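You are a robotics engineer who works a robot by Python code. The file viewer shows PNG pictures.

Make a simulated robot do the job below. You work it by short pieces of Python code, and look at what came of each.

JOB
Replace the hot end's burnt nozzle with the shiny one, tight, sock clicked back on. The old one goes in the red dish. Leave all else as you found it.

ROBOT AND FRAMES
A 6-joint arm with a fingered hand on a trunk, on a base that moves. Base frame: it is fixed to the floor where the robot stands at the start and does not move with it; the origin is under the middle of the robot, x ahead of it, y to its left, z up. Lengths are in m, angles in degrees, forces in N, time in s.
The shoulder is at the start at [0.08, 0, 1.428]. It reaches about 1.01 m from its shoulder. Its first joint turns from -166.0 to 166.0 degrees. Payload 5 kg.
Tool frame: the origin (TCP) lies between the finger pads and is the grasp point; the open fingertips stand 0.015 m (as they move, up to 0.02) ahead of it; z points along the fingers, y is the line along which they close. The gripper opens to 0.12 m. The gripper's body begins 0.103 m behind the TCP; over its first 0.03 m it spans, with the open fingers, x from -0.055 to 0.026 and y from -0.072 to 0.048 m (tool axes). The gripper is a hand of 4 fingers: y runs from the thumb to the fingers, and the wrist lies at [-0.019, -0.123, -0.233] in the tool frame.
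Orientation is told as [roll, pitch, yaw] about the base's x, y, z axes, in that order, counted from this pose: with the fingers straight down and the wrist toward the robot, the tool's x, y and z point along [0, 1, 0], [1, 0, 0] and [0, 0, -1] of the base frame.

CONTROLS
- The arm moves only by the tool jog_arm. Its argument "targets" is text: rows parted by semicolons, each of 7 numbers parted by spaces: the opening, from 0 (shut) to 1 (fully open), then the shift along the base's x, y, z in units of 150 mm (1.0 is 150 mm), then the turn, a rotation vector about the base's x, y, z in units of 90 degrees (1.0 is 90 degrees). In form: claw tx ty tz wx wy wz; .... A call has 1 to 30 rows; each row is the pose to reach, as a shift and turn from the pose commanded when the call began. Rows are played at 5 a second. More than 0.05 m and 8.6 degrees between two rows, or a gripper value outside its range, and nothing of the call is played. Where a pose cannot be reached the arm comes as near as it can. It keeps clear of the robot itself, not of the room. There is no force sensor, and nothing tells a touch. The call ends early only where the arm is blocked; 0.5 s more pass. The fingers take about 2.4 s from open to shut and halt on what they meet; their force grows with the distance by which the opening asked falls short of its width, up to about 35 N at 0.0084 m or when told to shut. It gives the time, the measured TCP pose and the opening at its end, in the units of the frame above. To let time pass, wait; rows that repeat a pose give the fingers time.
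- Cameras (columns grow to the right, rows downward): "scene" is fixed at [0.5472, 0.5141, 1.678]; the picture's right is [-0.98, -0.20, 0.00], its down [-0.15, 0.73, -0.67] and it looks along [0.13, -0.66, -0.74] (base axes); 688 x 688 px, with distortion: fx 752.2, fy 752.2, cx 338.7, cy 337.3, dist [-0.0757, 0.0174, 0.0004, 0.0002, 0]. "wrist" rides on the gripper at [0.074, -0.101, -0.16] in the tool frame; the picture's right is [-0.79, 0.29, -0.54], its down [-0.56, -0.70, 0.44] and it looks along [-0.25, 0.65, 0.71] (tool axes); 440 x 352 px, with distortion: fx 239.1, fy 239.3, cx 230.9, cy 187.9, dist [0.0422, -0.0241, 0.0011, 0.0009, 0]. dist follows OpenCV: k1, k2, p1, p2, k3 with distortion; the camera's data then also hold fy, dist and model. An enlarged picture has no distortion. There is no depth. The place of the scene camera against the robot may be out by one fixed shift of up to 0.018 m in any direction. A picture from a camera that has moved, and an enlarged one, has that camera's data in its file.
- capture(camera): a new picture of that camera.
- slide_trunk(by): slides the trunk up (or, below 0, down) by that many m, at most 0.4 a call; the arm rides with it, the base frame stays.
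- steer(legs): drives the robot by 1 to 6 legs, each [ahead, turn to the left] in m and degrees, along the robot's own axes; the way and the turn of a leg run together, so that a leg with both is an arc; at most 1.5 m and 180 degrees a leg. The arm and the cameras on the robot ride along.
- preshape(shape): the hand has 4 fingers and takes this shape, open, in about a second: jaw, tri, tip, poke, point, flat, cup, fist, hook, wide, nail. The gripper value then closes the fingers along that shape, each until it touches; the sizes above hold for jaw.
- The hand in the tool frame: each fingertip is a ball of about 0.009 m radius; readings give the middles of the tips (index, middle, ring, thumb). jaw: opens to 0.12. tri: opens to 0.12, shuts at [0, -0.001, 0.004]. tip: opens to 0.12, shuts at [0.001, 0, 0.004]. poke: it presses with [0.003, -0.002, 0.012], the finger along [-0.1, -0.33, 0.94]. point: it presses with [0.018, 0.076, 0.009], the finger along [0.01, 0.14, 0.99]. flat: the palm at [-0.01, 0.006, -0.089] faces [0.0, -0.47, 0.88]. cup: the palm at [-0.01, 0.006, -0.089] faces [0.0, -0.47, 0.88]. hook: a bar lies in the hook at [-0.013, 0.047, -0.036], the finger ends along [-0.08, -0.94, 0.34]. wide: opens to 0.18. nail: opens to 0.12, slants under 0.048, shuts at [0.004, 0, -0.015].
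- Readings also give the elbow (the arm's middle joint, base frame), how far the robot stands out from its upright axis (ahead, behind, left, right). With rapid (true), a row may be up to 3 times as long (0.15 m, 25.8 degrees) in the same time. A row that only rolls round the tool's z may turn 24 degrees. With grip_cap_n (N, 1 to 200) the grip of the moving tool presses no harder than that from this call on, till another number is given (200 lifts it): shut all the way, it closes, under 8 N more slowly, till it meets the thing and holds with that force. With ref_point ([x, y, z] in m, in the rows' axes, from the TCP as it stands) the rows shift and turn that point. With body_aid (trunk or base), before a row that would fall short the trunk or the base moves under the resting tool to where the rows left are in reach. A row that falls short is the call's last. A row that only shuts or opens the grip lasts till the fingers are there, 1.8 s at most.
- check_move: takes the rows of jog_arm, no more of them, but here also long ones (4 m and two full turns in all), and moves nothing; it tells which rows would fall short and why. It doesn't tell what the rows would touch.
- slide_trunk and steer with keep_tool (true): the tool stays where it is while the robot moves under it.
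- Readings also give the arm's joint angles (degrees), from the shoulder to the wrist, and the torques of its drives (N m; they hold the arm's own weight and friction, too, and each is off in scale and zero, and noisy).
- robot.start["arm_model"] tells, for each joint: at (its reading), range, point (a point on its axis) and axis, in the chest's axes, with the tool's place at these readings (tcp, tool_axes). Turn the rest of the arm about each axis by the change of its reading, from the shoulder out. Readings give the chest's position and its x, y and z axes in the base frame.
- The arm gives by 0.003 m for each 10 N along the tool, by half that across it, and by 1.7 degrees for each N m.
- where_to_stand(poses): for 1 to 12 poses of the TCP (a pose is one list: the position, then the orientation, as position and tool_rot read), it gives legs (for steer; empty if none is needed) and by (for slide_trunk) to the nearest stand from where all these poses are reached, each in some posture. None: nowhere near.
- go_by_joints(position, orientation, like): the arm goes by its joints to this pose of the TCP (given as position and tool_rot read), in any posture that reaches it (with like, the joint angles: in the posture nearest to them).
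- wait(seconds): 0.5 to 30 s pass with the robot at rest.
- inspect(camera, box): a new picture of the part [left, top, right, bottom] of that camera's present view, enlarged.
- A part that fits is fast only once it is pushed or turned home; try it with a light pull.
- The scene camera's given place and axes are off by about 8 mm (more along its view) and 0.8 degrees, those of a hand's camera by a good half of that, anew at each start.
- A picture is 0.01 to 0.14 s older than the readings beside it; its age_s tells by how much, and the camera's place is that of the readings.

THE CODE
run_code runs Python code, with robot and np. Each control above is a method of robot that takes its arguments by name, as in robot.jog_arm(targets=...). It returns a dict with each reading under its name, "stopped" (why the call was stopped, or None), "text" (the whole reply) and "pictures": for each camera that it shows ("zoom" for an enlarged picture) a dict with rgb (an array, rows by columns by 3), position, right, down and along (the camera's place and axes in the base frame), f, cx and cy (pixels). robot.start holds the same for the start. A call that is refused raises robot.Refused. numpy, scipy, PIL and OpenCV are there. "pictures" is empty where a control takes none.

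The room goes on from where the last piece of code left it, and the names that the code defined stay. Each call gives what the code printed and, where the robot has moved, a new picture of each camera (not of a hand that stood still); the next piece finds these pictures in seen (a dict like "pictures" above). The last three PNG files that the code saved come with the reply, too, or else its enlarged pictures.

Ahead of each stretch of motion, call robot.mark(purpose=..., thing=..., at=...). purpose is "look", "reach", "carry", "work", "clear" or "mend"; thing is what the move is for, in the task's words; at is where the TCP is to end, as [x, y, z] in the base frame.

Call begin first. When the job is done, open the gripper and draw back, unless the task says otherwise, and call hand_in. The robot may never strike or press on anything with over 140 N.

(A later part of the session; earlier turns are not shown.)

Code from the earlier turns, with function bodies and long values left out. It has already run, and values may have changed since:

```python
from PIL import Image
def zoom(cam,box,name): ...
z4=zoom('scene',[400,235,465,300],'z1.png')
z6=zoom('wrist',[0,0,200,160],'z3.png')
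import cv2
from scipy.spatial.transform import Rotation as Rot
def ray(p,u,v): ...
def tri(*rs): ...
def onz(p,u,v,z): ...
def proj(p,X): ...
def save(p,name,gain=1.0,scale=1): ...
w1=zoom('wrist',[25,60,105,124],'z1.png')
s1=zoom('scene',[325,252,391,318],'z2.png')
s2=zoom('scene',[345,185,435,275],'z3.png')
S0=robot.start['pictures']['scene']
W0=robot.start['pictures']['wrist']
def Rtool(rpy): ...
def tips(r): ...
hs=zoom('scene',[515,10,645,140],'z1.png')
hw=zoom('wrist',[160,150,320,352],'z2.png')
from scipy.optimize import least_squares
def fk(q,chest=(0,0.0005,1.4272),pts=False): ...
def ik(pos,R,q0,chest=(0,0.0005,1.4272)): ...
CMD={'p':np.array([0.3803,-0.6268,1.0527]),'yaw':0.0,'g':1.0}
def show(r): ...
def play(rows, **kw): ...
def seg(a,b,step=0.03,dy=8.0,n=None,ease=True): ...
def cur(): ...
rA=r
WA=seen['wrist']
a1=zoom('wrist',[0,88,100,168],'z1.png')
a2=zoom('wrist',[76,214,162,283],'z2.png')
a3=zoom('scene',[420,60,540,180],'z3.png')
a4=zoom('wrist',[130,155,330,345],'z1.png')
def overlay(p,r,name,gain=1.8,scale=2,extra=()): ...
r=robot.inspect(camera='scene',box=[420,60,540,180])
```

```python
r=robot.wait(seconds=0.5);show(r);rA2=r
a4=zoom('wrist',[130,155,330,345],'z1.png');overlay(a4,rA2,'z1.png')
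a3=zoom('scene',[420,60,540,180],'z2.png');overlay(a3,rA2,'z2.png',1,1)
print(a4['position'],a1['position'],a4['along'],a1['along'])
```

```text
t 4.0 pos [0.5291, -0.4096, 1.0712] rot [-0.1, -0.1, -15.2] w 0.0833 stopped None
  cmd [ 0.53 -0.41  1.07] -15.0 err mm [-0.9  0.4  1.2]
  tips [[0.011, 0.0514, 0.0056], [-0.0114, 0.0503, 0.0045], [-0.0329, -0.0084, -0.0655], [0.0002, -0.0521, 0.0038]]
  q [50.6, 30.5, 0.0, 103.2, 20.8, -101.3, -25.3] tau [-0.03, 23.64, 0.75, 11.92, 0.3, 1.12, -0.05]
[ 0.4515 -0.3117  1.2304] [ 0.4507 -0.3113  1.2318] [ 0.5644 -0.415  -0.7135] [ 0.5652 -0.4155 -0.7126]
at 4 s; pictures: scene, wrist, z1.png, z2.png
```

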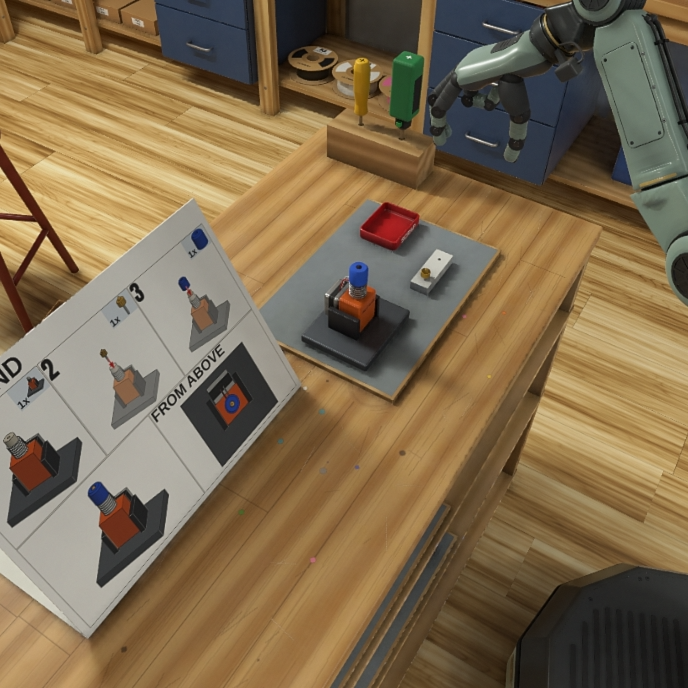

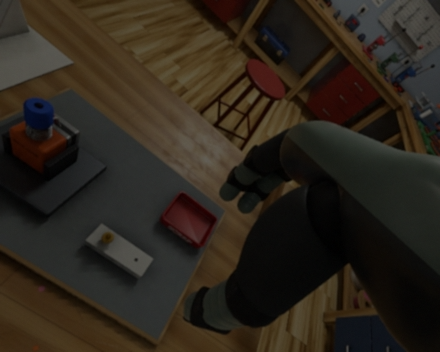

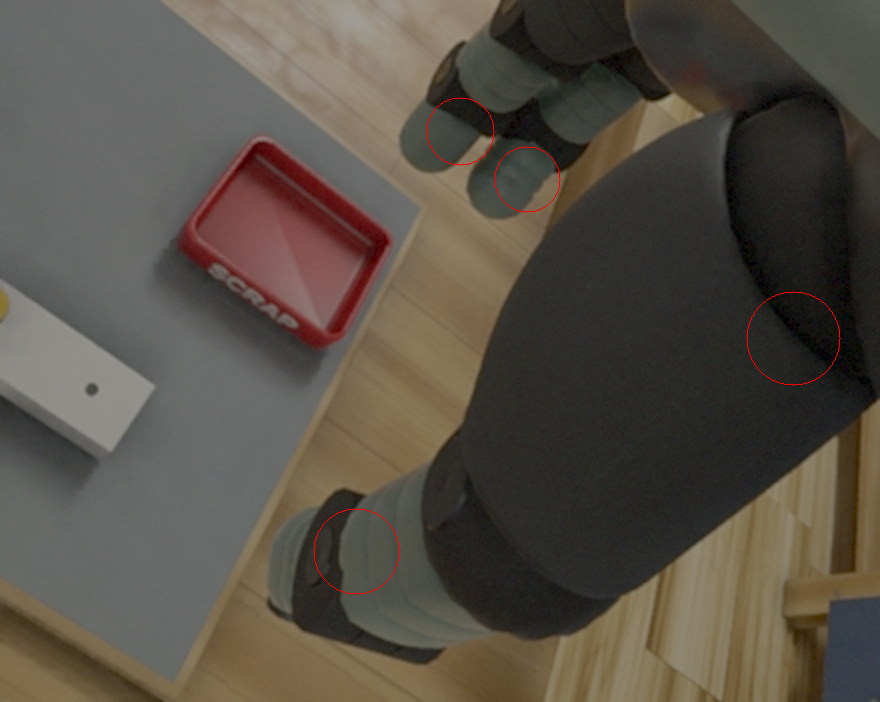

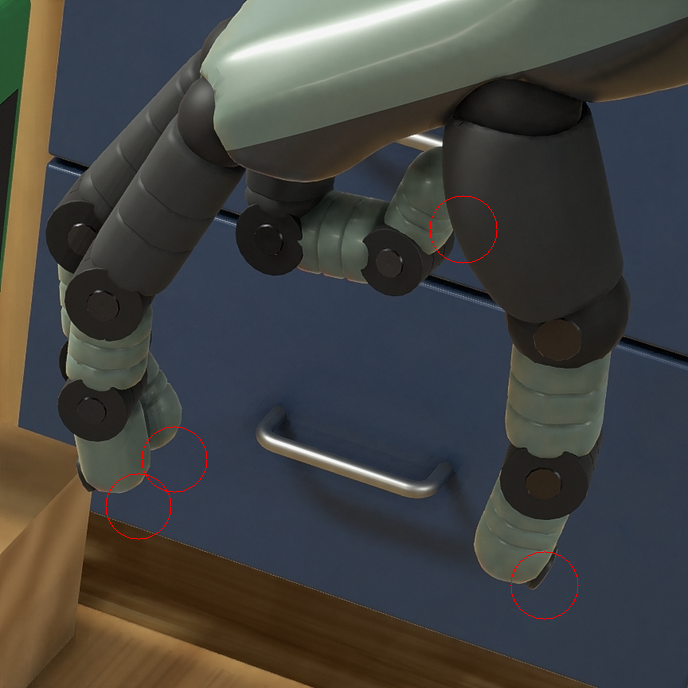

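```python
def camM(p): return np.array([p['right'],p['down'],p['along']]).T
# nominal hand-eye
Rs=[Rtool(robot.start['tool_rot']).T@camM(W0),Rtool(rA2['tool_rot']).T@camM(a4)]
HE_R=Rot.from_matrix(Rs).mean().as_matrix()
print(HE_R.T, Rtool(robot.start['tool_rot']).T@(W0['position']-np.array(robot.start['position'])), Rtool(rA2['tool_rot']).T@(a4['position']-np.array(rA2['position'])))
HE_p=np.array([0.074,-0.101,-0.16])
def nrm(p,u,v,sc=1):
    u=(u+.5)/sc-.5;v=(v+.5)/sc-.5
    o,d=ray(p,u,v);c=np.linalg.inv(camM(p))@d;return c[:2]/c[2]
VIEWS={'0':(np.array([0.3803,-0.6268,1.0527]),0.0),'A':(np.array([0.53,-0.41,1.07]),-15.0)}
OBS=[] # (cam 'S' or view key, point name, xy, sigma(rad))
def ob(view,p,sc,sig_px,**pts):
    for k,(u,v) in pts.items(): OBS.append((view,k,nrm(p,u,v,sc),sig_px/sc/p['f']))
ob('S',z4,1,2,hole=(416,256),tip=(275,350),c1=(388,150),c2=(562,218),c3=(289,565),c4=(111,490),c2b=(553,294),c3b=(283,639))
ob('0',w1,2,2.5,hole=(536,491),tip=(316,119),c1=(719,573),c2=(521,624),c3=(109,130),c4=(331,105),c2b=(513,692),c3b=(111,215))
ob('A',a2,2,2.5,hole=(611,465),c1=(784,457),c2=(664,634),c3=(104,263),c4=(263,97),c2b=(633,654),c3b=(92,299),tip=(337,217))
ob('S',s1,1,2,sock=(352,157));ob('A',a1,2,2.5,sock=(344,154))
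ob('S',s2,1,2,mFR=(172,108));ob('A',a4,2,2,mFR=(423,208),mNR=(174,682));ob('0',z6,1,1.5,mFR=(404,273))
ob('0',W0,2,2,mNR=(137,343))
FOBS=[] # (cam, view, tool point, xy, sigma_m)
def fob(cam,view,p,sc,r,sig,**pts):
    for k,(u,v) in pts.items(): FOBS.append((cam,view,np.array(r['fingertips'][{'i':0,'m':1,'t':3}[k]]),nrm(p,u,v,sc),sig))
fob('W','0',hw,2,robot.start,0.0015,i=(425,110),m=(483,153))
fob('S','0',hs,1,robot.start,0.0015,i=(100,432),t=(542,466))
fob('W','A',a4,2,rA2,0.0015,i=(432,140),m=(500,186))
fob('S','A',a3,1,rA2,0.0015,i=(113,459),t=(508,548),m=(150,418))
m1=zoom('scene',[470,220,530,280],'z1.png')
m2=zoom('scene',[365,370,425,430],'z2.png')
m3=zoom('scene',[290,285,420,385],'z3.png')
```

```text
[[-0.7895  0.2892 -0.5413]
 [-0.5602 -0.6998  0.4432]
 [-0.2506  0.6532  0.7145]] [ 0.0756 -0.1016 -0.1602] [ 0.0739 -0.1003 -0.1595]
at 4 s; pictures: z1.png, z2.png, z3.png
```

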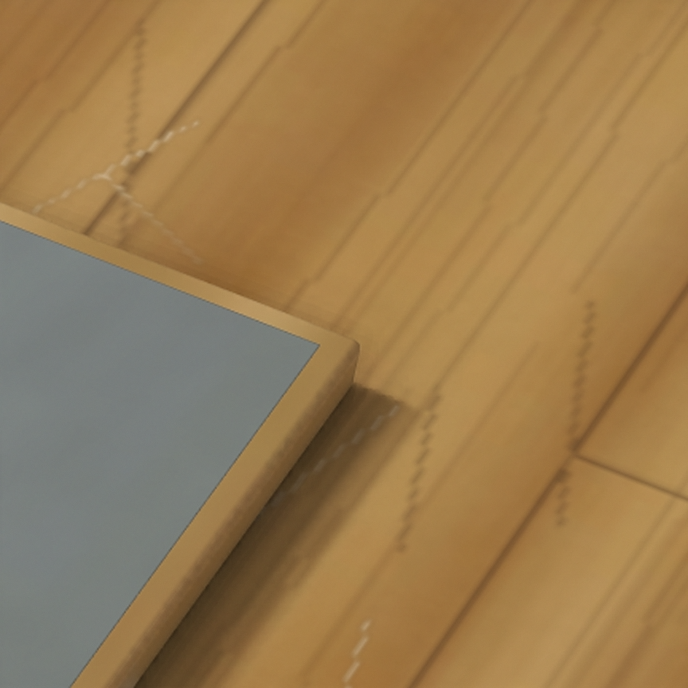

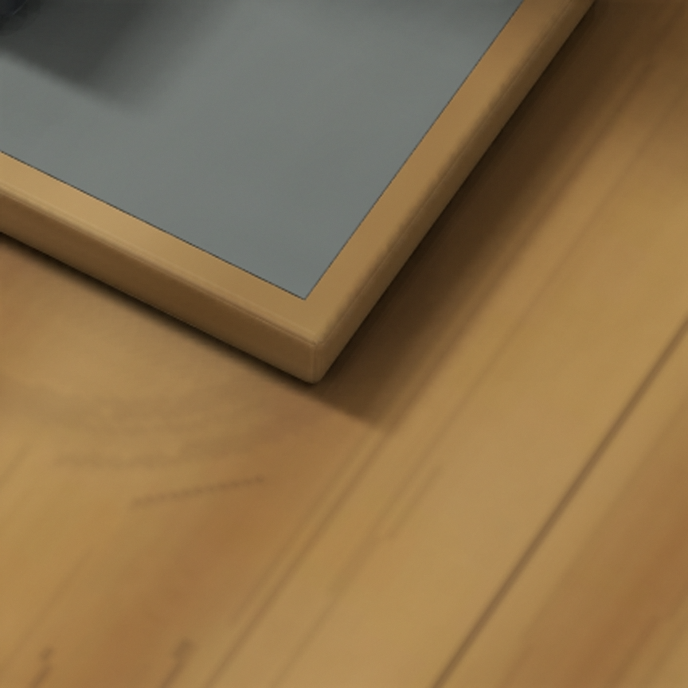

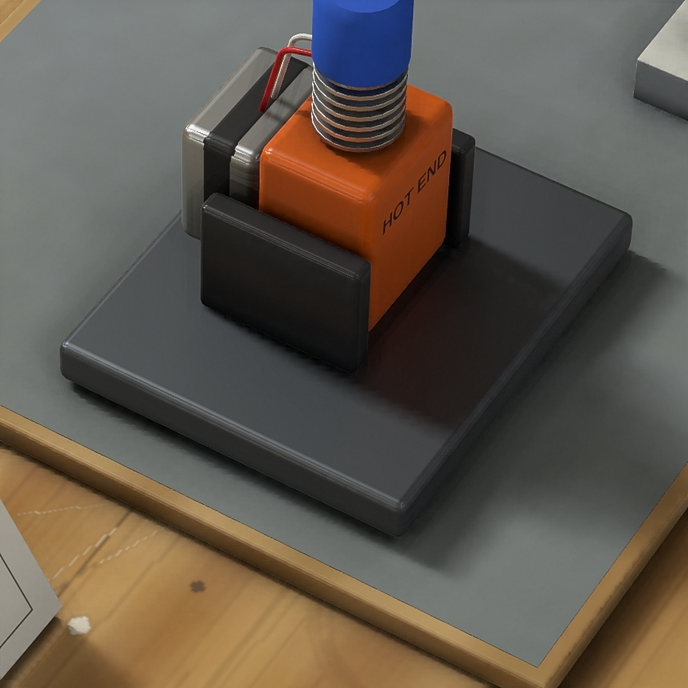

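```python
ob('S',m1,1,2,mNR=(320,346))
SC_R=Rot.from_matrix(camM(S0)).as_matrix();SC_p=np.array(S0['position'])
CAL={}
def toolpose(view,d=None):
    p,y=VIEWS[view];R=Rtool([0,0,y])
    if d is None: d=np.zeros(6)
    return p+d[:3],Rot.from_rotvec(d[3:]).as_matrix()@R
def campose(view,x):
    if view=='S': return SC_p+x['S'][:3],Rot.from_rotvec(x['S'][3:]).as_matrix()@SC_R
    p,R=toolpose(view,x.get(view))
    return p+R@(HE_p+x['W'][:3]),R@Rot.from_rotvec(x['W'][3:]).as_matrix()@HE_R
LEVEL=[['c1','c2','c3','c4','hole'],['mFR','mNR','c2b','c3b']]
def bundle(verbose=True):
    names=sorted({o[1] for o in OBS if sum(q[1]==o[1] for q in OBS)>1});vs=list(VIEWS)
    def unpack(v):
        x={'S':v[:6],'W':v[6:12]}
        for i,k in enumerate(vs): x[k]=v[12+6*i:18+6*i]
        o=12+6*len(vs)
        return x,{n:v[o+3*i:o+3*i+3] for i,n in enumerate(names)}
    x0={'S':np.zeros(6),'W':np.zeros(6)}
    P0=[]
    for n in names:
        rs=[]
        for v,k,xy,s in OBS:
            if k==n:
                c,R=campose(v,x0);d=R@np.r_[xy,1];rs.append((c,d/np.linalg.norm(d)))
        P0.append(tri(*rs)[0])
    def f(v,lab=False):
        x,P=unpack(v);res=[];L=[]
        res+=list(x['S'][:3]/0.012)+list(x['S'][3:]/np.radians(.8))+list(x['W'][:3]/0.005)+list(x['W'][3:]/np.radians(.5))
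        for k in vs: res+=list(x[k][:3]/0.0005)+list(x[k][3:]/np.radians(.1))
        C={k:campose(k,x) for k in vs+['S']}
        for vw,k,xy,s in OBS:
            if k not in P: continue
            c,R=C[vw];X=R.T@(P[k]-c);e=(X[:2]/X[2]-xy);res+=list(e/s);L.append((vw,k,(e*X[2]*1000).round(1)))
        for cam,vw,t,xy,s in FOBS:
            p,R=toolpose(vw,x[vw]);c,Rc=C['S' if cam=='S' else vw];X=Rc.T@(p+R@t-c);e=(X[:2]/X[2]-xy)*X[2];res+=list(e/s);L.append((cam,vw,(e*1000).round(1)))
        for grp in LEVEL:
            zs=np.array([P[k][2] for k in grp if k in P]);res+=list((zs-zs.mean())/0.0004)
        return L if lab else np.array(res)
    s=least_squares(f,np.r_[np.zeros(12+6*len(vs)),np.ravel(P0)],x_scale=0.001,loss='soft_l1',f_scale=2)
    x,P=unpack(s.x);CAL.clear();CAL.update(x);CAL['P']=P
    cov=np.linalg.inv(s.jac.T@s.jac);sd=np.sqrt(np.diag(cov));xs,Ps=unpack(sd)
    print('cost',s.cost)
    for k in x: print(k,(x[k][:3]*1000).round(1),np.degrees(x[k][3:]).round(2),'sd',(xs[k][:3]*1000).round(1))
    for k in P: print(k,P[k],(Ps[k]*1000).round(1))
    if verbose:
        print(' | '.join('%s %s %s'%l for l in f(s.x,True)))
bundle()
```

```text
cost 8.934189262920569
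S [ -0.9  12.6 -12.2] [-0.36  0.8   0.08] sd [5.2 4.2 5.1]
W [-2.4  2.6 -4.2] [-0.32 -0.45  0.31] sd [1.4 1.7 1.4]
0 [ 0.1 -0.  -0. ] [-0.04 -0.03  0.  ] sd [0.5 0.5 0.5]
A [-0.1  0.   0.1] [ 0.03  0.   -0.02] sd [0.5 0.5 0.5]
c1 [ 0.5634 -0.4086  0.8652] [1.1 1.4 1.6]
c2 [ 0.5357 -0.3984  0.8653] [1.1 1.4 1.5]
c2b [ 0.5355 -0.3985  0.85  ] [1.2 1.4 1.6]
c3 [ 0.5671 -0.3144  0.8652] [1.3 1.5 1.6]
c3b [ 0.5665 -0.3148  0.8499] [1.3 1.5 1.7]
c4 [ 0.5947 -0.3247  0.8652] [1.3 1.5 1.7]
hole [ 0.5565 -0.385   0.8653] [1.2 1.4 1.6]
mFR [ 0.6985 -0.5338  0.8497] [1.7 2.1 1.7]
mNR [ 0.4641 -0.4467  0.8497] [1.1 1.6 1.7]
sock [ 0.6606 -0.2207  0.9745] [1.5 1.7 1.5]
tip [ 0.5741 -0.3382  0.8847] [1.2 1.5 1.6]
S hole [0.  0.1] | S tip [0.  0.1] | S c1 [ 0.1 -0. ] | S c2 [0.1 0.1] | S c3 [0.1 0. ] | S c4 [-0.1 -0.1] | S c2b [-0.3 -0. ] | S c3b [-0. -0.] | 0 hole [-0.  0.] | 0 tip [ 0.1 -0.1] | 0 c1 [ 0.1 -0. ] | 0 c2 [ 0.2 -0.1] | 0 c3 [0. 0.] | 0 c4 [-0.2  0.1] | 0 c2b [-0.1  0.1] | 0 c3b [0.  0.1] | A hole [ 0.1 -0. ] | A c1 [-0.1 -0.1] | A c2 [-0.  0.] | A c3 [-0.  -0.1] | A c4 [ 0. -0.] | A c2b [0.1 0.2] | A c3b [-0.1 -0. ] | A tip [0.  0.1] | S sock [0. 0.] | A sock [ 0. -0.] | S mFR [ 0.2 -0.1] | A mFR [-0.5 -0.3] | A mNR [-0.1  0.2] | 0 mFR [ 1.5 -2.1] | 0 mNR [ 0.4 -1.5] | S mNR [ 0. -0.] | W 0 [0.4 0.5] | W 0 [-0.9 -0.1] | S 0 [-0.1 -0.5] | S 0 [-0.1 -0.5] | W A [-0.2 -0.2] | W A [-0.3  0.3] | S A [-0.8  1. ] | S A [ 1.3 -0.9] | S A [-1.  -0.2]
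at 4 s; pictures: none, as the robot has not moved
```

```python
def bez(a,b,c,n):
    # quadratic path a -> c with control b
    out=[]
    for s in np.arange(1,n+1)/n:
        w=np.array([(1-s)**2,2*s*(1-s),s*s])
        out.append((w@[a[0],b[0],c[0]],w@np.array([a[1],b[1],c[1]],float),w@[a[2],b[2],c[2]]))
    return out
robot.mark(purpose='reach',thing='sock',at=[0.659,-0.220,0.966])
r=play(bez(cur(),(0.45,[0.655,-0.228,1.06],-20),(0.45,[0.6595,-0.2203,1.003],-20),11))
rB=r
```

```text
t 6.6 pos [0.6592, -0.2201, 1.0038] rot [0.0, -0.1, -19.9] w 0.0546 stopped None
  cmd [ 0.6595 -0.2203  1.003 ] -20.0 err mm [-0.3  0.2  0.8]
  tips [[0.0109, 0.0361, 0.0049], [-0.0113, 0.0358, 0.0039], [-0.0329, -0.0084, -0.0655], [-0.0009, -0.0368, 0.003]]
  q [23.3, 23.6, 0.0, 101.9, 2.1, -88.6, -2.7] tau [0.6, 21.21, 1.13, 13.37, -0.19, 1.42, -0.08]
at 7 s; pictures: scene, wrist
```

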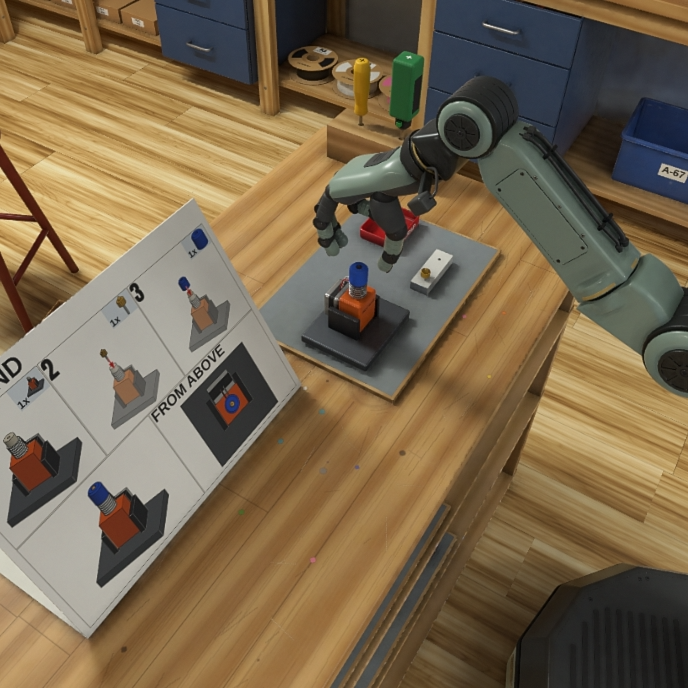

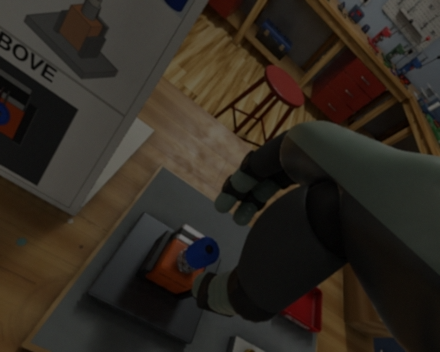

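```python
WB=seen['wrist']
b1=zoom('wrist',[150,180,280,284],'z1.png');save(b1,'z1.png',1.8,2)
b2=zoom('scene',[305,205,415,315],'z2.png')
b3=zoom('wrist',[10,150,260,350],'z3.png');save(b3,'z3.png',1.8,2)
```

```text
at 7 s; pictures: z1.png, z2.png, z3.png
```

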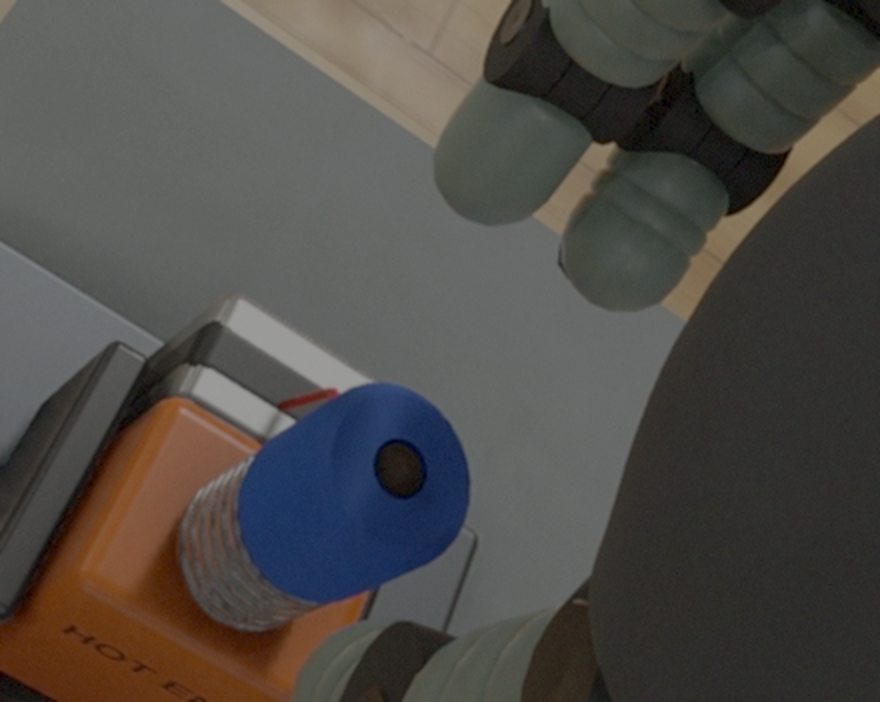

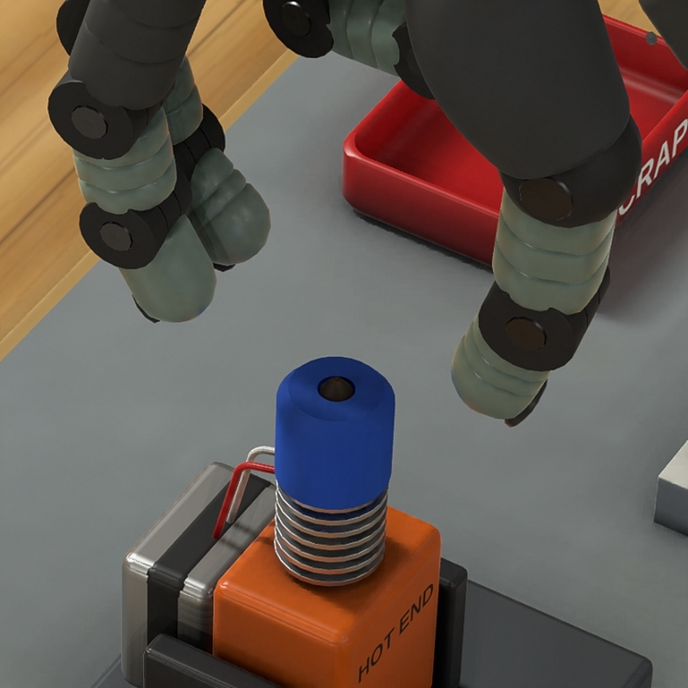

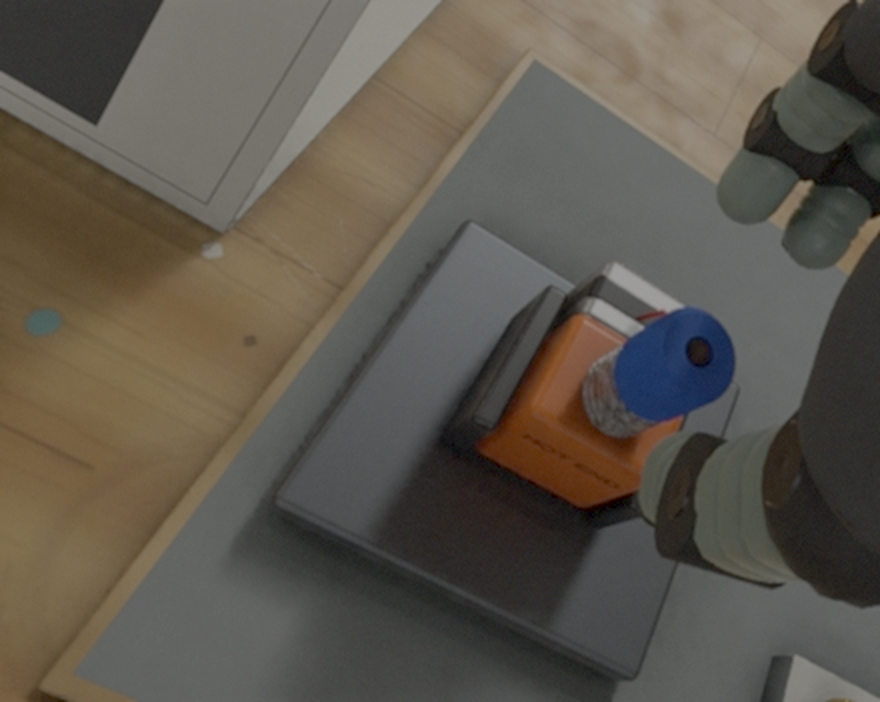

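```python
VIEWS['B']=(CMD['p'].copy(),CMD['yaw'])
ob('B',b1,2,1.5,sock=(400,468))
ob('B',b3,2,1.5,mFL=(534,59),mNL=(76,675),spotW=(211,250),spotD=(250,341))
ob('A',a1,2,2.5,mFL=(627,9))
ob('S',m2,1,2,mNL=(306,300));ob('S',m3,1,1.5,spotW=(79,625),spotD=(198,586))
fob('W','B',b1,2,rB,0.0012,i=(494,166),m=(622,251))
fob('S','B',b2,1,rB,0.0012,i=(175,281),m=(229,225),t=(493,378))
LEVEL[1]+=['mFL','mNL'];LEVEL.append(['spotW','spotD'])
bundle()
def cal(p,view):
    # picture dict with the calibrated pose
    if isinstance(view,str): c,R=campose(view,CAL)
    else:
        VIEWS['_']=view;c,R=campose('_',CAL);del VIEWS['_']
    q=dict(p);q.update(position=c,right=R[:,0],down=R[:,1],along=R[:,2]);return q
def R2(p,view,u,v,sc=1): return ray(cal(p,view),(u+.5)/sc-.5,(v+.5)/sc-.5)
print('white wire',tri(R2(s1,'S',213,262),R2(a1,'A',505,262,2)))
sk=CAL['P']['sock']
def ring(p,c,rad,n=48): return np.array([proj(p,np.array(c)+rad*np.array([np.cos(a),np.sin(a),0])) for a in np.linspace(0,2*np.pi,n)])
def drawrings(p,view,rings,name,gain=1,scale=1,pts=()):
    p=cal(p,view);im=np.clip(255*(p['rgb']/255.)**(1/gain),0,255).astype(np.uint8)
    im=cv2.resize(im,None,fx=scale,fy=scale,interpolation=cv2.INTER_CUBIC)
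    for c,rad in rings:
        u=(ring(p,c,rad)+.5)*scale-.5
        for a in u: cv2.circle(im,tuple(int(round(x)) for x in a),1,(255,255,0),-1)
    for t in pts:
        u=(proj(p,t)+.5)*scale-.5; cv2.drawMarker(im,tuple(int(round(x)) for x in u),(0,255,0),cv2.MARKER_CROSS,12,1)
    Image.fromarray(im).save(name)
rg=[(sk,0.0104),(sk-[0,0,0.004],0.013),(sk-[0,0,0.026],0.013),(sk-[0,0,0.052],0.012)]
drawrings(s1,'S',rg,'z1.png');drawrings(a1,'A',rg,'z2.png',1.8,2)
for z in [1.08,1.1,1.12,1.14]: print(z,onz(cal(S0,'S'),193,198,z))
```

```text
cost 11.889233518721895
S [  0.7   8.4 -12.7] [-0.28  0.79 -0.02] sd [3.6 2.4 4.3]
W [-2.3  3.4 -4.6] [-0.23 -0.43  0.39] sd [1.2 1.3 1. ]
0 [ 0.1  0.1 -0. ] [-0.02 -0.04  0.01] sd [0.5 0.5 0.5]
A [-0.1 -0.3  0.1] [-0.01 -0.   -0.04] sd [0.4 0.4 0.4]
B [-0.   0.2 -0. ] [ 0.02  0.01 -0.  ] sd [0.5 0.5 0.5]
c1 [ 0.5634 -0.4089  0.8661] [0.8 1.1 1.2]
c2 [ 0.5358 -0.3987  0.8662] [0.8 1.1 1.2]
c2b [ 0.5356 -0.3987  0.8509] [0.8 1.1 1.3]
c3 [ 0.5672 -0.3149  0.8662] [0.8 1.1 1.3]
c3b [ 0.5666 -0.3153  0.8509] [0.8 1.1 1.3]
c4 [ 0.5948 -0.3252  0.8662] [0.8 1.1 1.3]
hole [ 0.5566 -0.3854  0.8663] [0.8 1.1 1.2]
mFL [ 0.8232 -0.1977  0.8507] [1.3 1.4 1.4]
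mFR [ 0.6978 -0.5339  0.8506] [1.2 1.7 1.4]
mNL [ 0.59   -0.1106  0.8506] [0.9 1.1 1.4]
mNR [ 0.4643 -0.4467  0.8506] [0.9 1.3 1.3]
sock [ 0.6605 -0.2217  0.9755] [0.7 1.1 1.1]
spotD [ 0.6829 -0.1249  0.8426] [1.  1.2 1.8]
spotW [ 0.7107 -0.1053  0.8427] [1.1 1.2 1.8]
tip [ 0.5742 -0.3386  0.8856] [0.7 1.1 1.2]
S hole [0.  0.1] | S tip [0.  0.1] | S c1 [ 0.1 -0.1] | S c2 [0.1 0.1] | S c3 [0.1 0.1] | S c4 [-0.1 -0.1] | S c2b [-0.3 -0. ] | S c3b [-0.   0.1] | 0 hole [-0.  0.] | 0 tip [ 0.1 -0.1] | 0 c1 [ 0. -0.] | 0 c2 [ 0.2 -0.1] | 0 c3 [0. 0.] | 0 c4 [-0.2  0.1] | 0 c2b [-0.1  0.1] | 0 c3b [0.  0.1] | A hole [ 0.1 -0. ] | A c1 [-0.1 -0.1] | A c2 [-0.  0.] | A c3 [ 0.  -0.1] | A c4 [ 0.1 -0. ] | A c2b [0.  0.2] | A c3b [-0. -0.] | A tip [0.1 0.1] | S sock [0.1 0.1] | A sock [ 0. -0.] | S mFR [ 0.2 -0.1] | A mFR [-0.6 -0.2] | A mNR [-0.2  0.1] | 0 mFR [ 1.4 -2.1] | 0 mNR [ 0.4 -1.5] | S mNR [ 0.  -0.1] | B sock [ 0. -0.] | B mFL [-0.1  0.1] | B mNL [-0.1 -0. ] | B spotW [0.  0.1] | B spotD [-0.1  0. ] | A mFL [ 0. -0.] | S mNL [ 0.  -0.1] | S spotW [-0.1  0. ] | S spotD [-0.  -0.1] | W 0 [0.1 0.9] | W 0 [-1.1  0.3] | S 0 [-0.2 -0.7] | S 0 [ 0.2 -0.7] | W A [-0.4  0.2] | W A [-0.6  0.7] | S A [-0.9  1.3] | S A [ 1.5 -0.6] | S A [-1.2  0. ] | W B [ 0.  -0.3] | W B [ 0.1 -0.5] | S B [-0.6  0.8] | S B [-0.3 -0.1] | S B [ 0.8 -1.7]
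white wire (array([ 0.6801, -0.2322,  0.943 ]), [0.00023313077010902127, 0.00023313077010902065])
1.08 [ 0.8714 -0.1912  1.08  ]
1.1 [ 0.8603 -0.1668  1.1   ]
1.12 [ 0.8493 -0.1424  1.12  ]
1.14 [ 0.8382 -0.1181  1.14  ]
at 7 s; pictures: z1.png, z2.png
```

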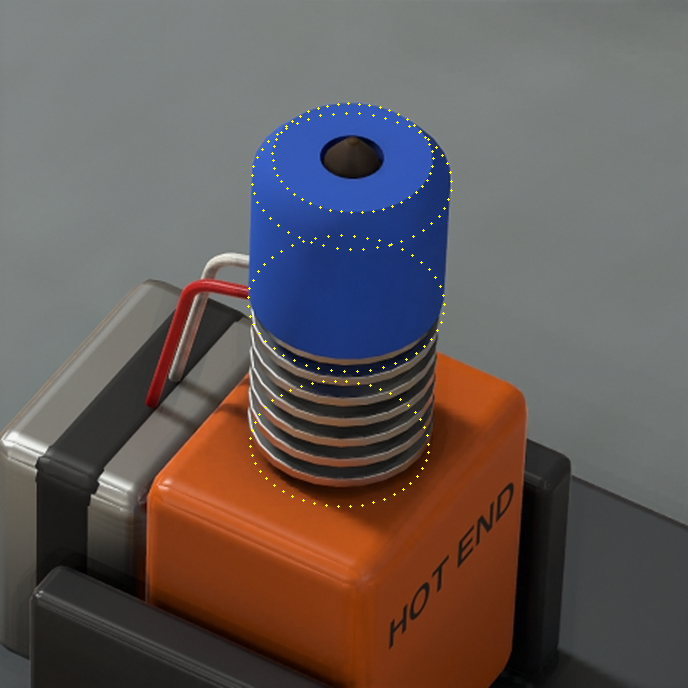

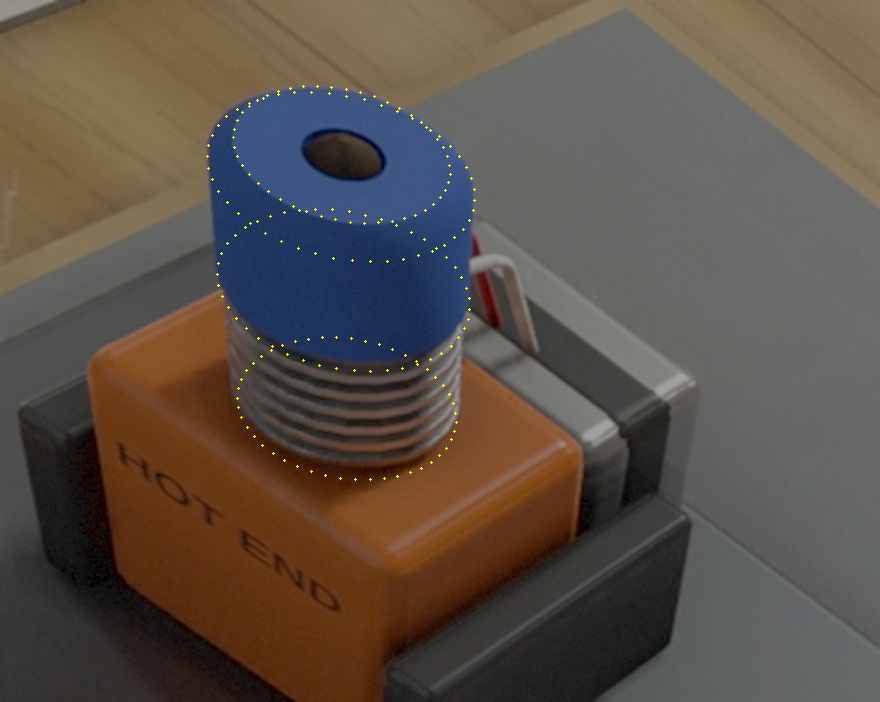

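```python
G_SOCK=np.array([0.6594,-0.2213,0.968])
robot.mark(purpose='reach',thing='sock',at=list(G_SOCK))
rows=seg(cur(),(0.40,G_SOCK,-20),n=4)+[(0.0,G_SOCK,-20)]*2
r=play(rows,grip_cap_n=25);rC=r
c1=zoom('wrist',[150,180,280,284],'z1.png');save(c1,'z1.png',1.8,2)
c2=zoom('scene',[305,225,415,335],'z2.png')
```

```text
t 10.2 pos [0.6593, -0.221, 0.9678] rot [0.1, -0.1, -19.9] w 0.0179 stopped None
  cmd [ 0.6594 -0.2213  0.968 ] -20 err mm [-0.1  0.3 -0.2]
  tips [[0.0123, 0.0174, 0.0041], [-0.0125, 0.0169, 0.0036], [-0.033, -0.0065, -0.0755], [0.0011, -0.0174, 0.003]]
  q [23.4, 21.4, 0.0, 99.0, 2.2, -83.4, -3.0] tau [0.91, 23.64, 1.21, 15.03, -0.17, 1.8, 0.01]
at 10 s; pictures: scene, wrist, z1.png, z2.png
```

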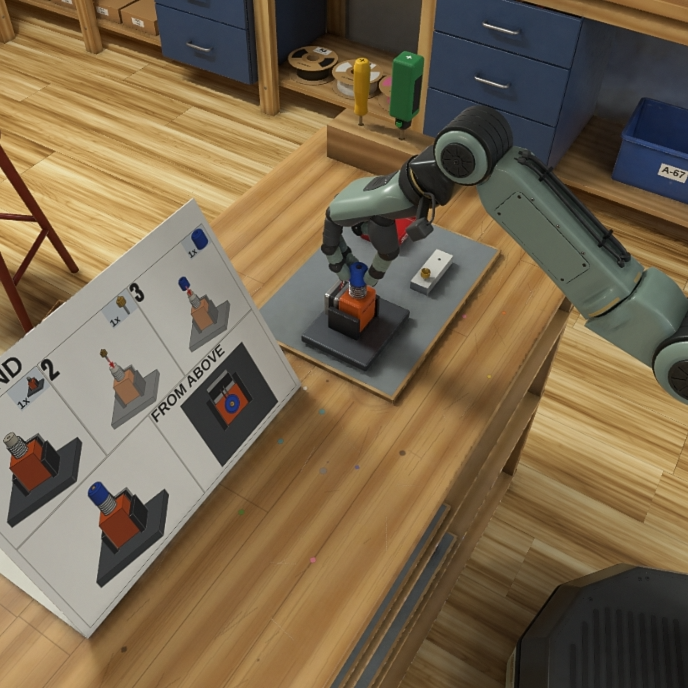

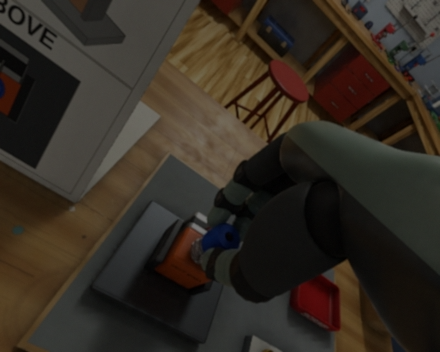

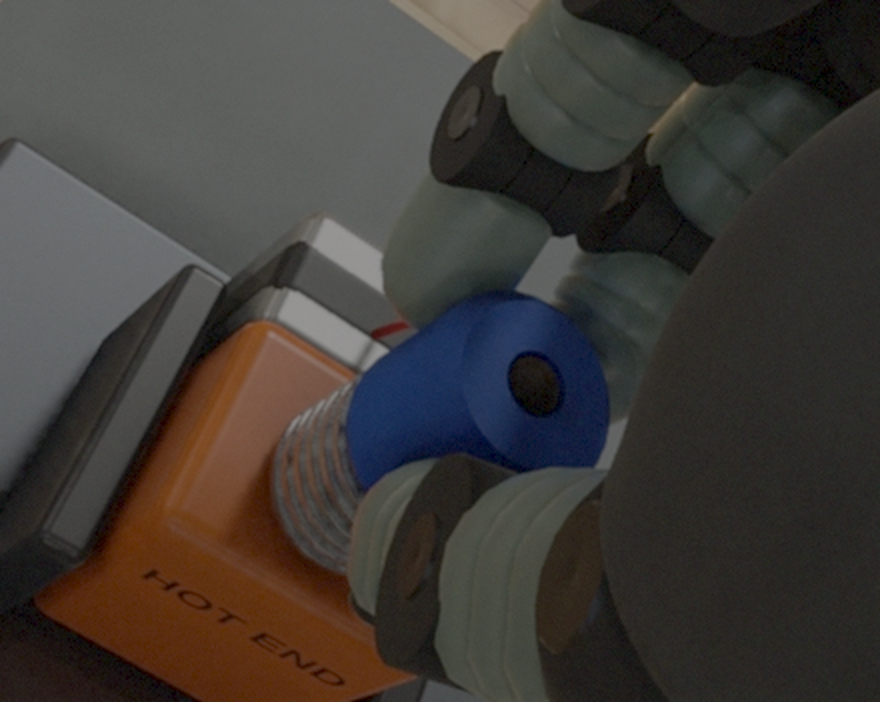

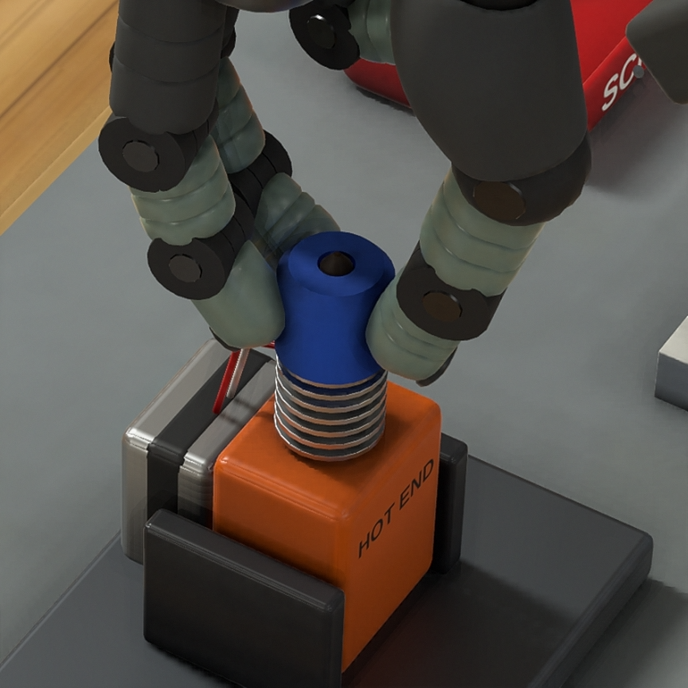

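```python
robot.mark(purpose='work',thing='sock',at=list(G_SOCK+[0,0,0.04]))
rows=[(0.0,G_SOCK+[0,0,dz],-20) for dz in [0.002,0.005,0.008,0.012,0.017,0.023,0.031,0.04]]
r=play(rows);rD=r
d1=zoom('wrist',[150,180,280,284],'z1.png');save(d1,'z1.png',1.8,2)
d2=zoom('scene',[305,215,415,325],'z2.png')
```

```text
t 12.4 pos [0.6581, -0.2212, 1.0092] rot [0.1, -0.2, -19.9] w 0.0179 stopped None
  cmd [ 0.6594 -0.2213  1.008 ] -20 err mm [-1.3  0.1  1.2]
  tips [[0.0123, 0.0174, 0.0041], [-0.0114, 0.0183, 0.0038], [-0.0332, -0.0053, -0.078], [0.0011, -0.0174, 0.003]]
  q [23.4, 23.9, 0.0, 102.4, 2.2, -89.3, -2.8] tau [0.59, 21.89, 1.11, 13.24, -0.23, 1.12, -0.05]
at 12 s; pictures: scene, wrist, z1.png, z2.png
```

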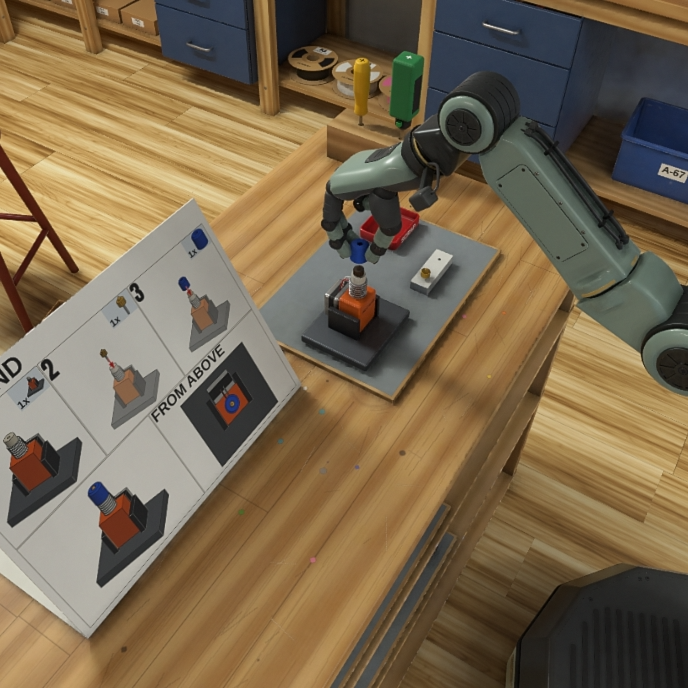

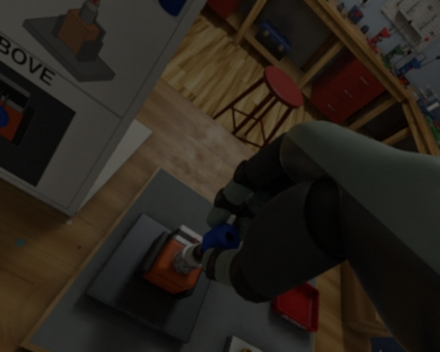

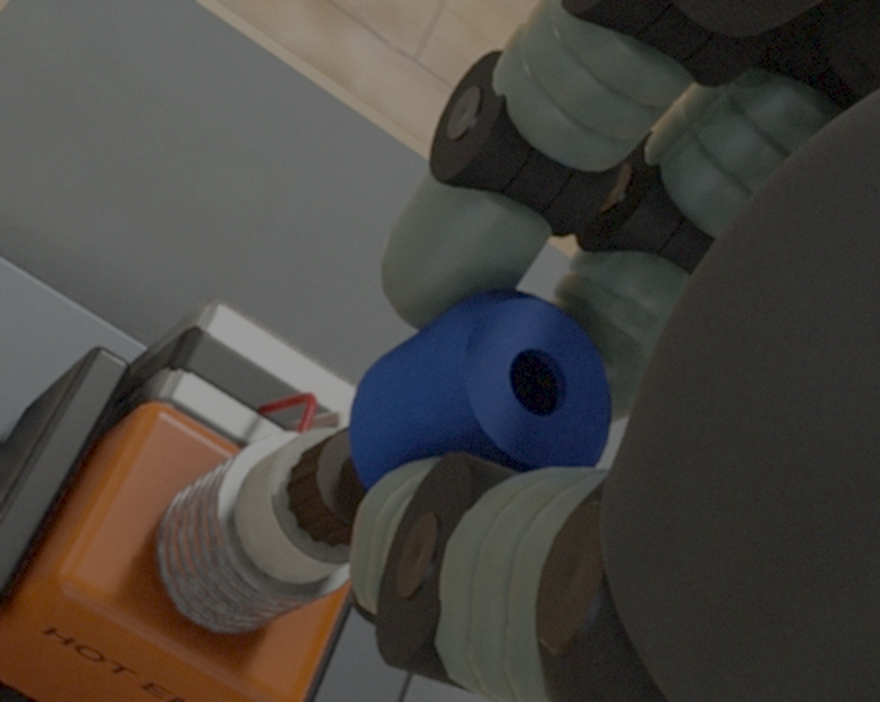

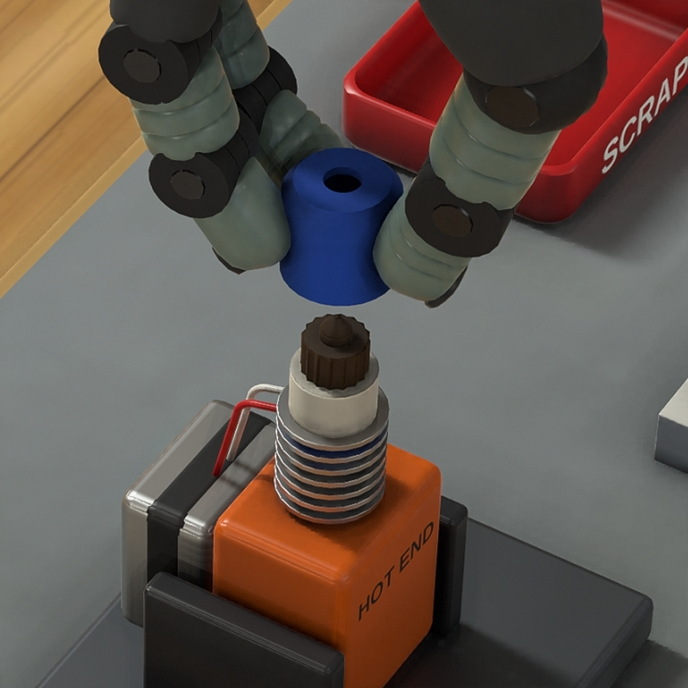

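```python
d3=zoom('scene',[328,232,394,298],'z1.png')
ax=np.array([0.6605,-0.2217,0])
rg=[(ax+[0,0,0.9755+0.04],0.0104),(ax+[0,0,0.952+0.04],0.0127),(ax+[0,0,0.970],0.0075),(ax+[0,0,0.960],0.0075),(ax+[0,0,0.960],0.01),(ax+[0,0,0.947],0.01)]
drawrings(d3,'S',rg,'z2.png',pts=[ax+[0,0,0.9755]])
for n,uv in dict(a=(112,335),b=(385,445),c=(570,228),d=(312,128)).items(): print('dish',n,onz(cal(s2,'S'),*uv,0.8506+0.022))
for n,uv in dict(a=(60,345),b=(402,510),c=(634,216)).items(): print('base',n,onz(cal(m3,'S'),*uv,0.8506+0.013))
print(tri(R2(s2,'S',385,440),R2(a4,'A',180,238,2)),tri(R2(s2,'S',566,230),R2(a4,'A',330,342,2)))
```

```text
dish a [ 0.6928 -0.4243  0.8726]
dish b [ 0.6299 -0.4012  0.8726]
dish c [ 0.6009 -0.482   0.8726]
dish d [ 0.662  -0.5047  0.8726]
base a [ 0.7336 -0.1826  0.8636]
base b [ 0.6323 -0.1446  0.8636]
base c [ 0.5872 -0.2644  0.8636]
(array([ 0.6286, -0.4034,  0.8705]), [0.0020441323308790643, 0.0020441323308791086]) (array([ 0.6006, -0.4811,  0.8717]), [0.0012800911379551331, 0.0012800911379553196])
at 12 s; pictures: z1.png, z2.png
```

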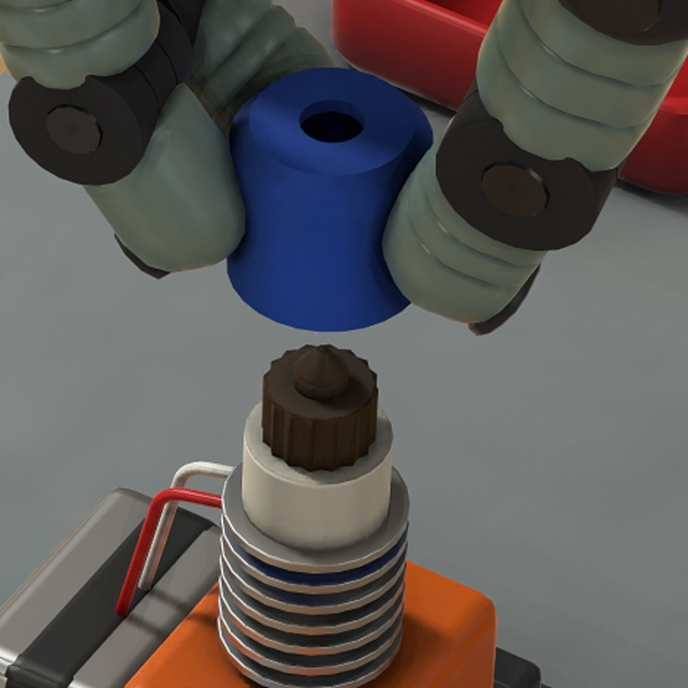

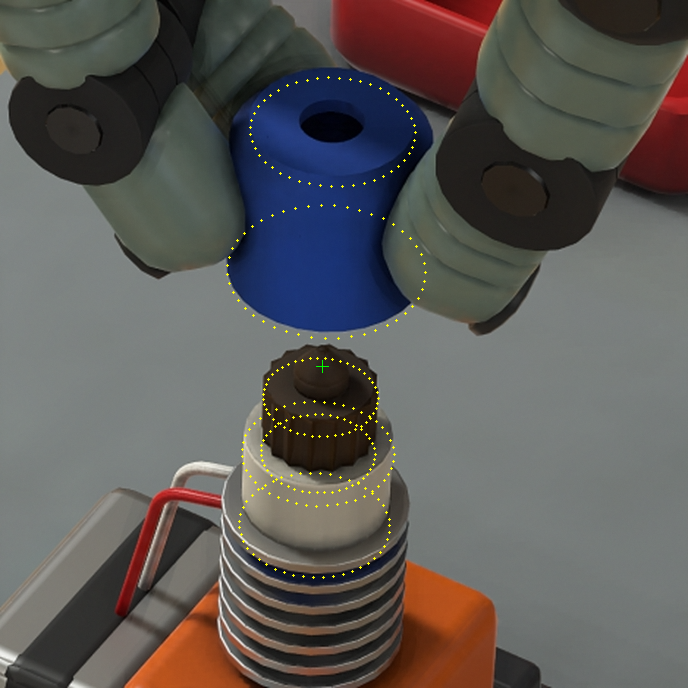

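```python
o1,e1=R2(WB,'B',76,213);_,e2=R2(WB,'B',207,2);n=np.cross(e1,e2)
o,d=R2(S0,'S',193,198);print('card top corner',o+d*((o1-o)@n)/(d@n))
P_SOCK=np.array([0.715,-0.36,0.8662])
robot.mark(purpose='carry',thing='sock',at=list(P_SOCK))
rows=bez(cur(),(0,[0.715,-0.36,1.02],-20),(0,P_SOCK+[0,0,0.012],-20),11)+[(0,P_SOCK+[0,0,0.005],-20),(0,P_SOCK+[0,0,0.001],-20),(0,P_SOCK,-20)]
r=play(rows);rE=r
e1_=zoom('wrist',[150,180,280,284],'z1.png');save(e1_,'z1.png',1.8,2)
u=proj(cal(S0,'S'),P_SOCK);e2_=zoom('scene',[u[0]-45,u[1]-50,u[0]+45,u[1]+40],'z2.png')
```

```text
card top corner [ 0.8575 -0.1605  1.1052]
t 16.1 pos [0.7149, -0.3597, 0.8679] rot [0.1, -0.1, -19.9] w 0.0177 stopped None
  cmd [ 0.715  -0.36    0.8662] -20 err mm [-0.1  0.3  1.7]
  tips [[0.0123, 0.0174, 0.0041], [-0.0108, 0.0185, 0.0046], [-0.0332, -0.0053, -0.078], [0.0011, -0.0174, 0.003]]
  q [33.3, 36.2, 0.0, 56.5, 9.7, -56.8, -16.0] tau [0.96, 28.01, 0.54, 13.84, 0.07, 1.3, -0.1]
at 16 s; pictures: scene, wrist, z1.png, z2.png
```

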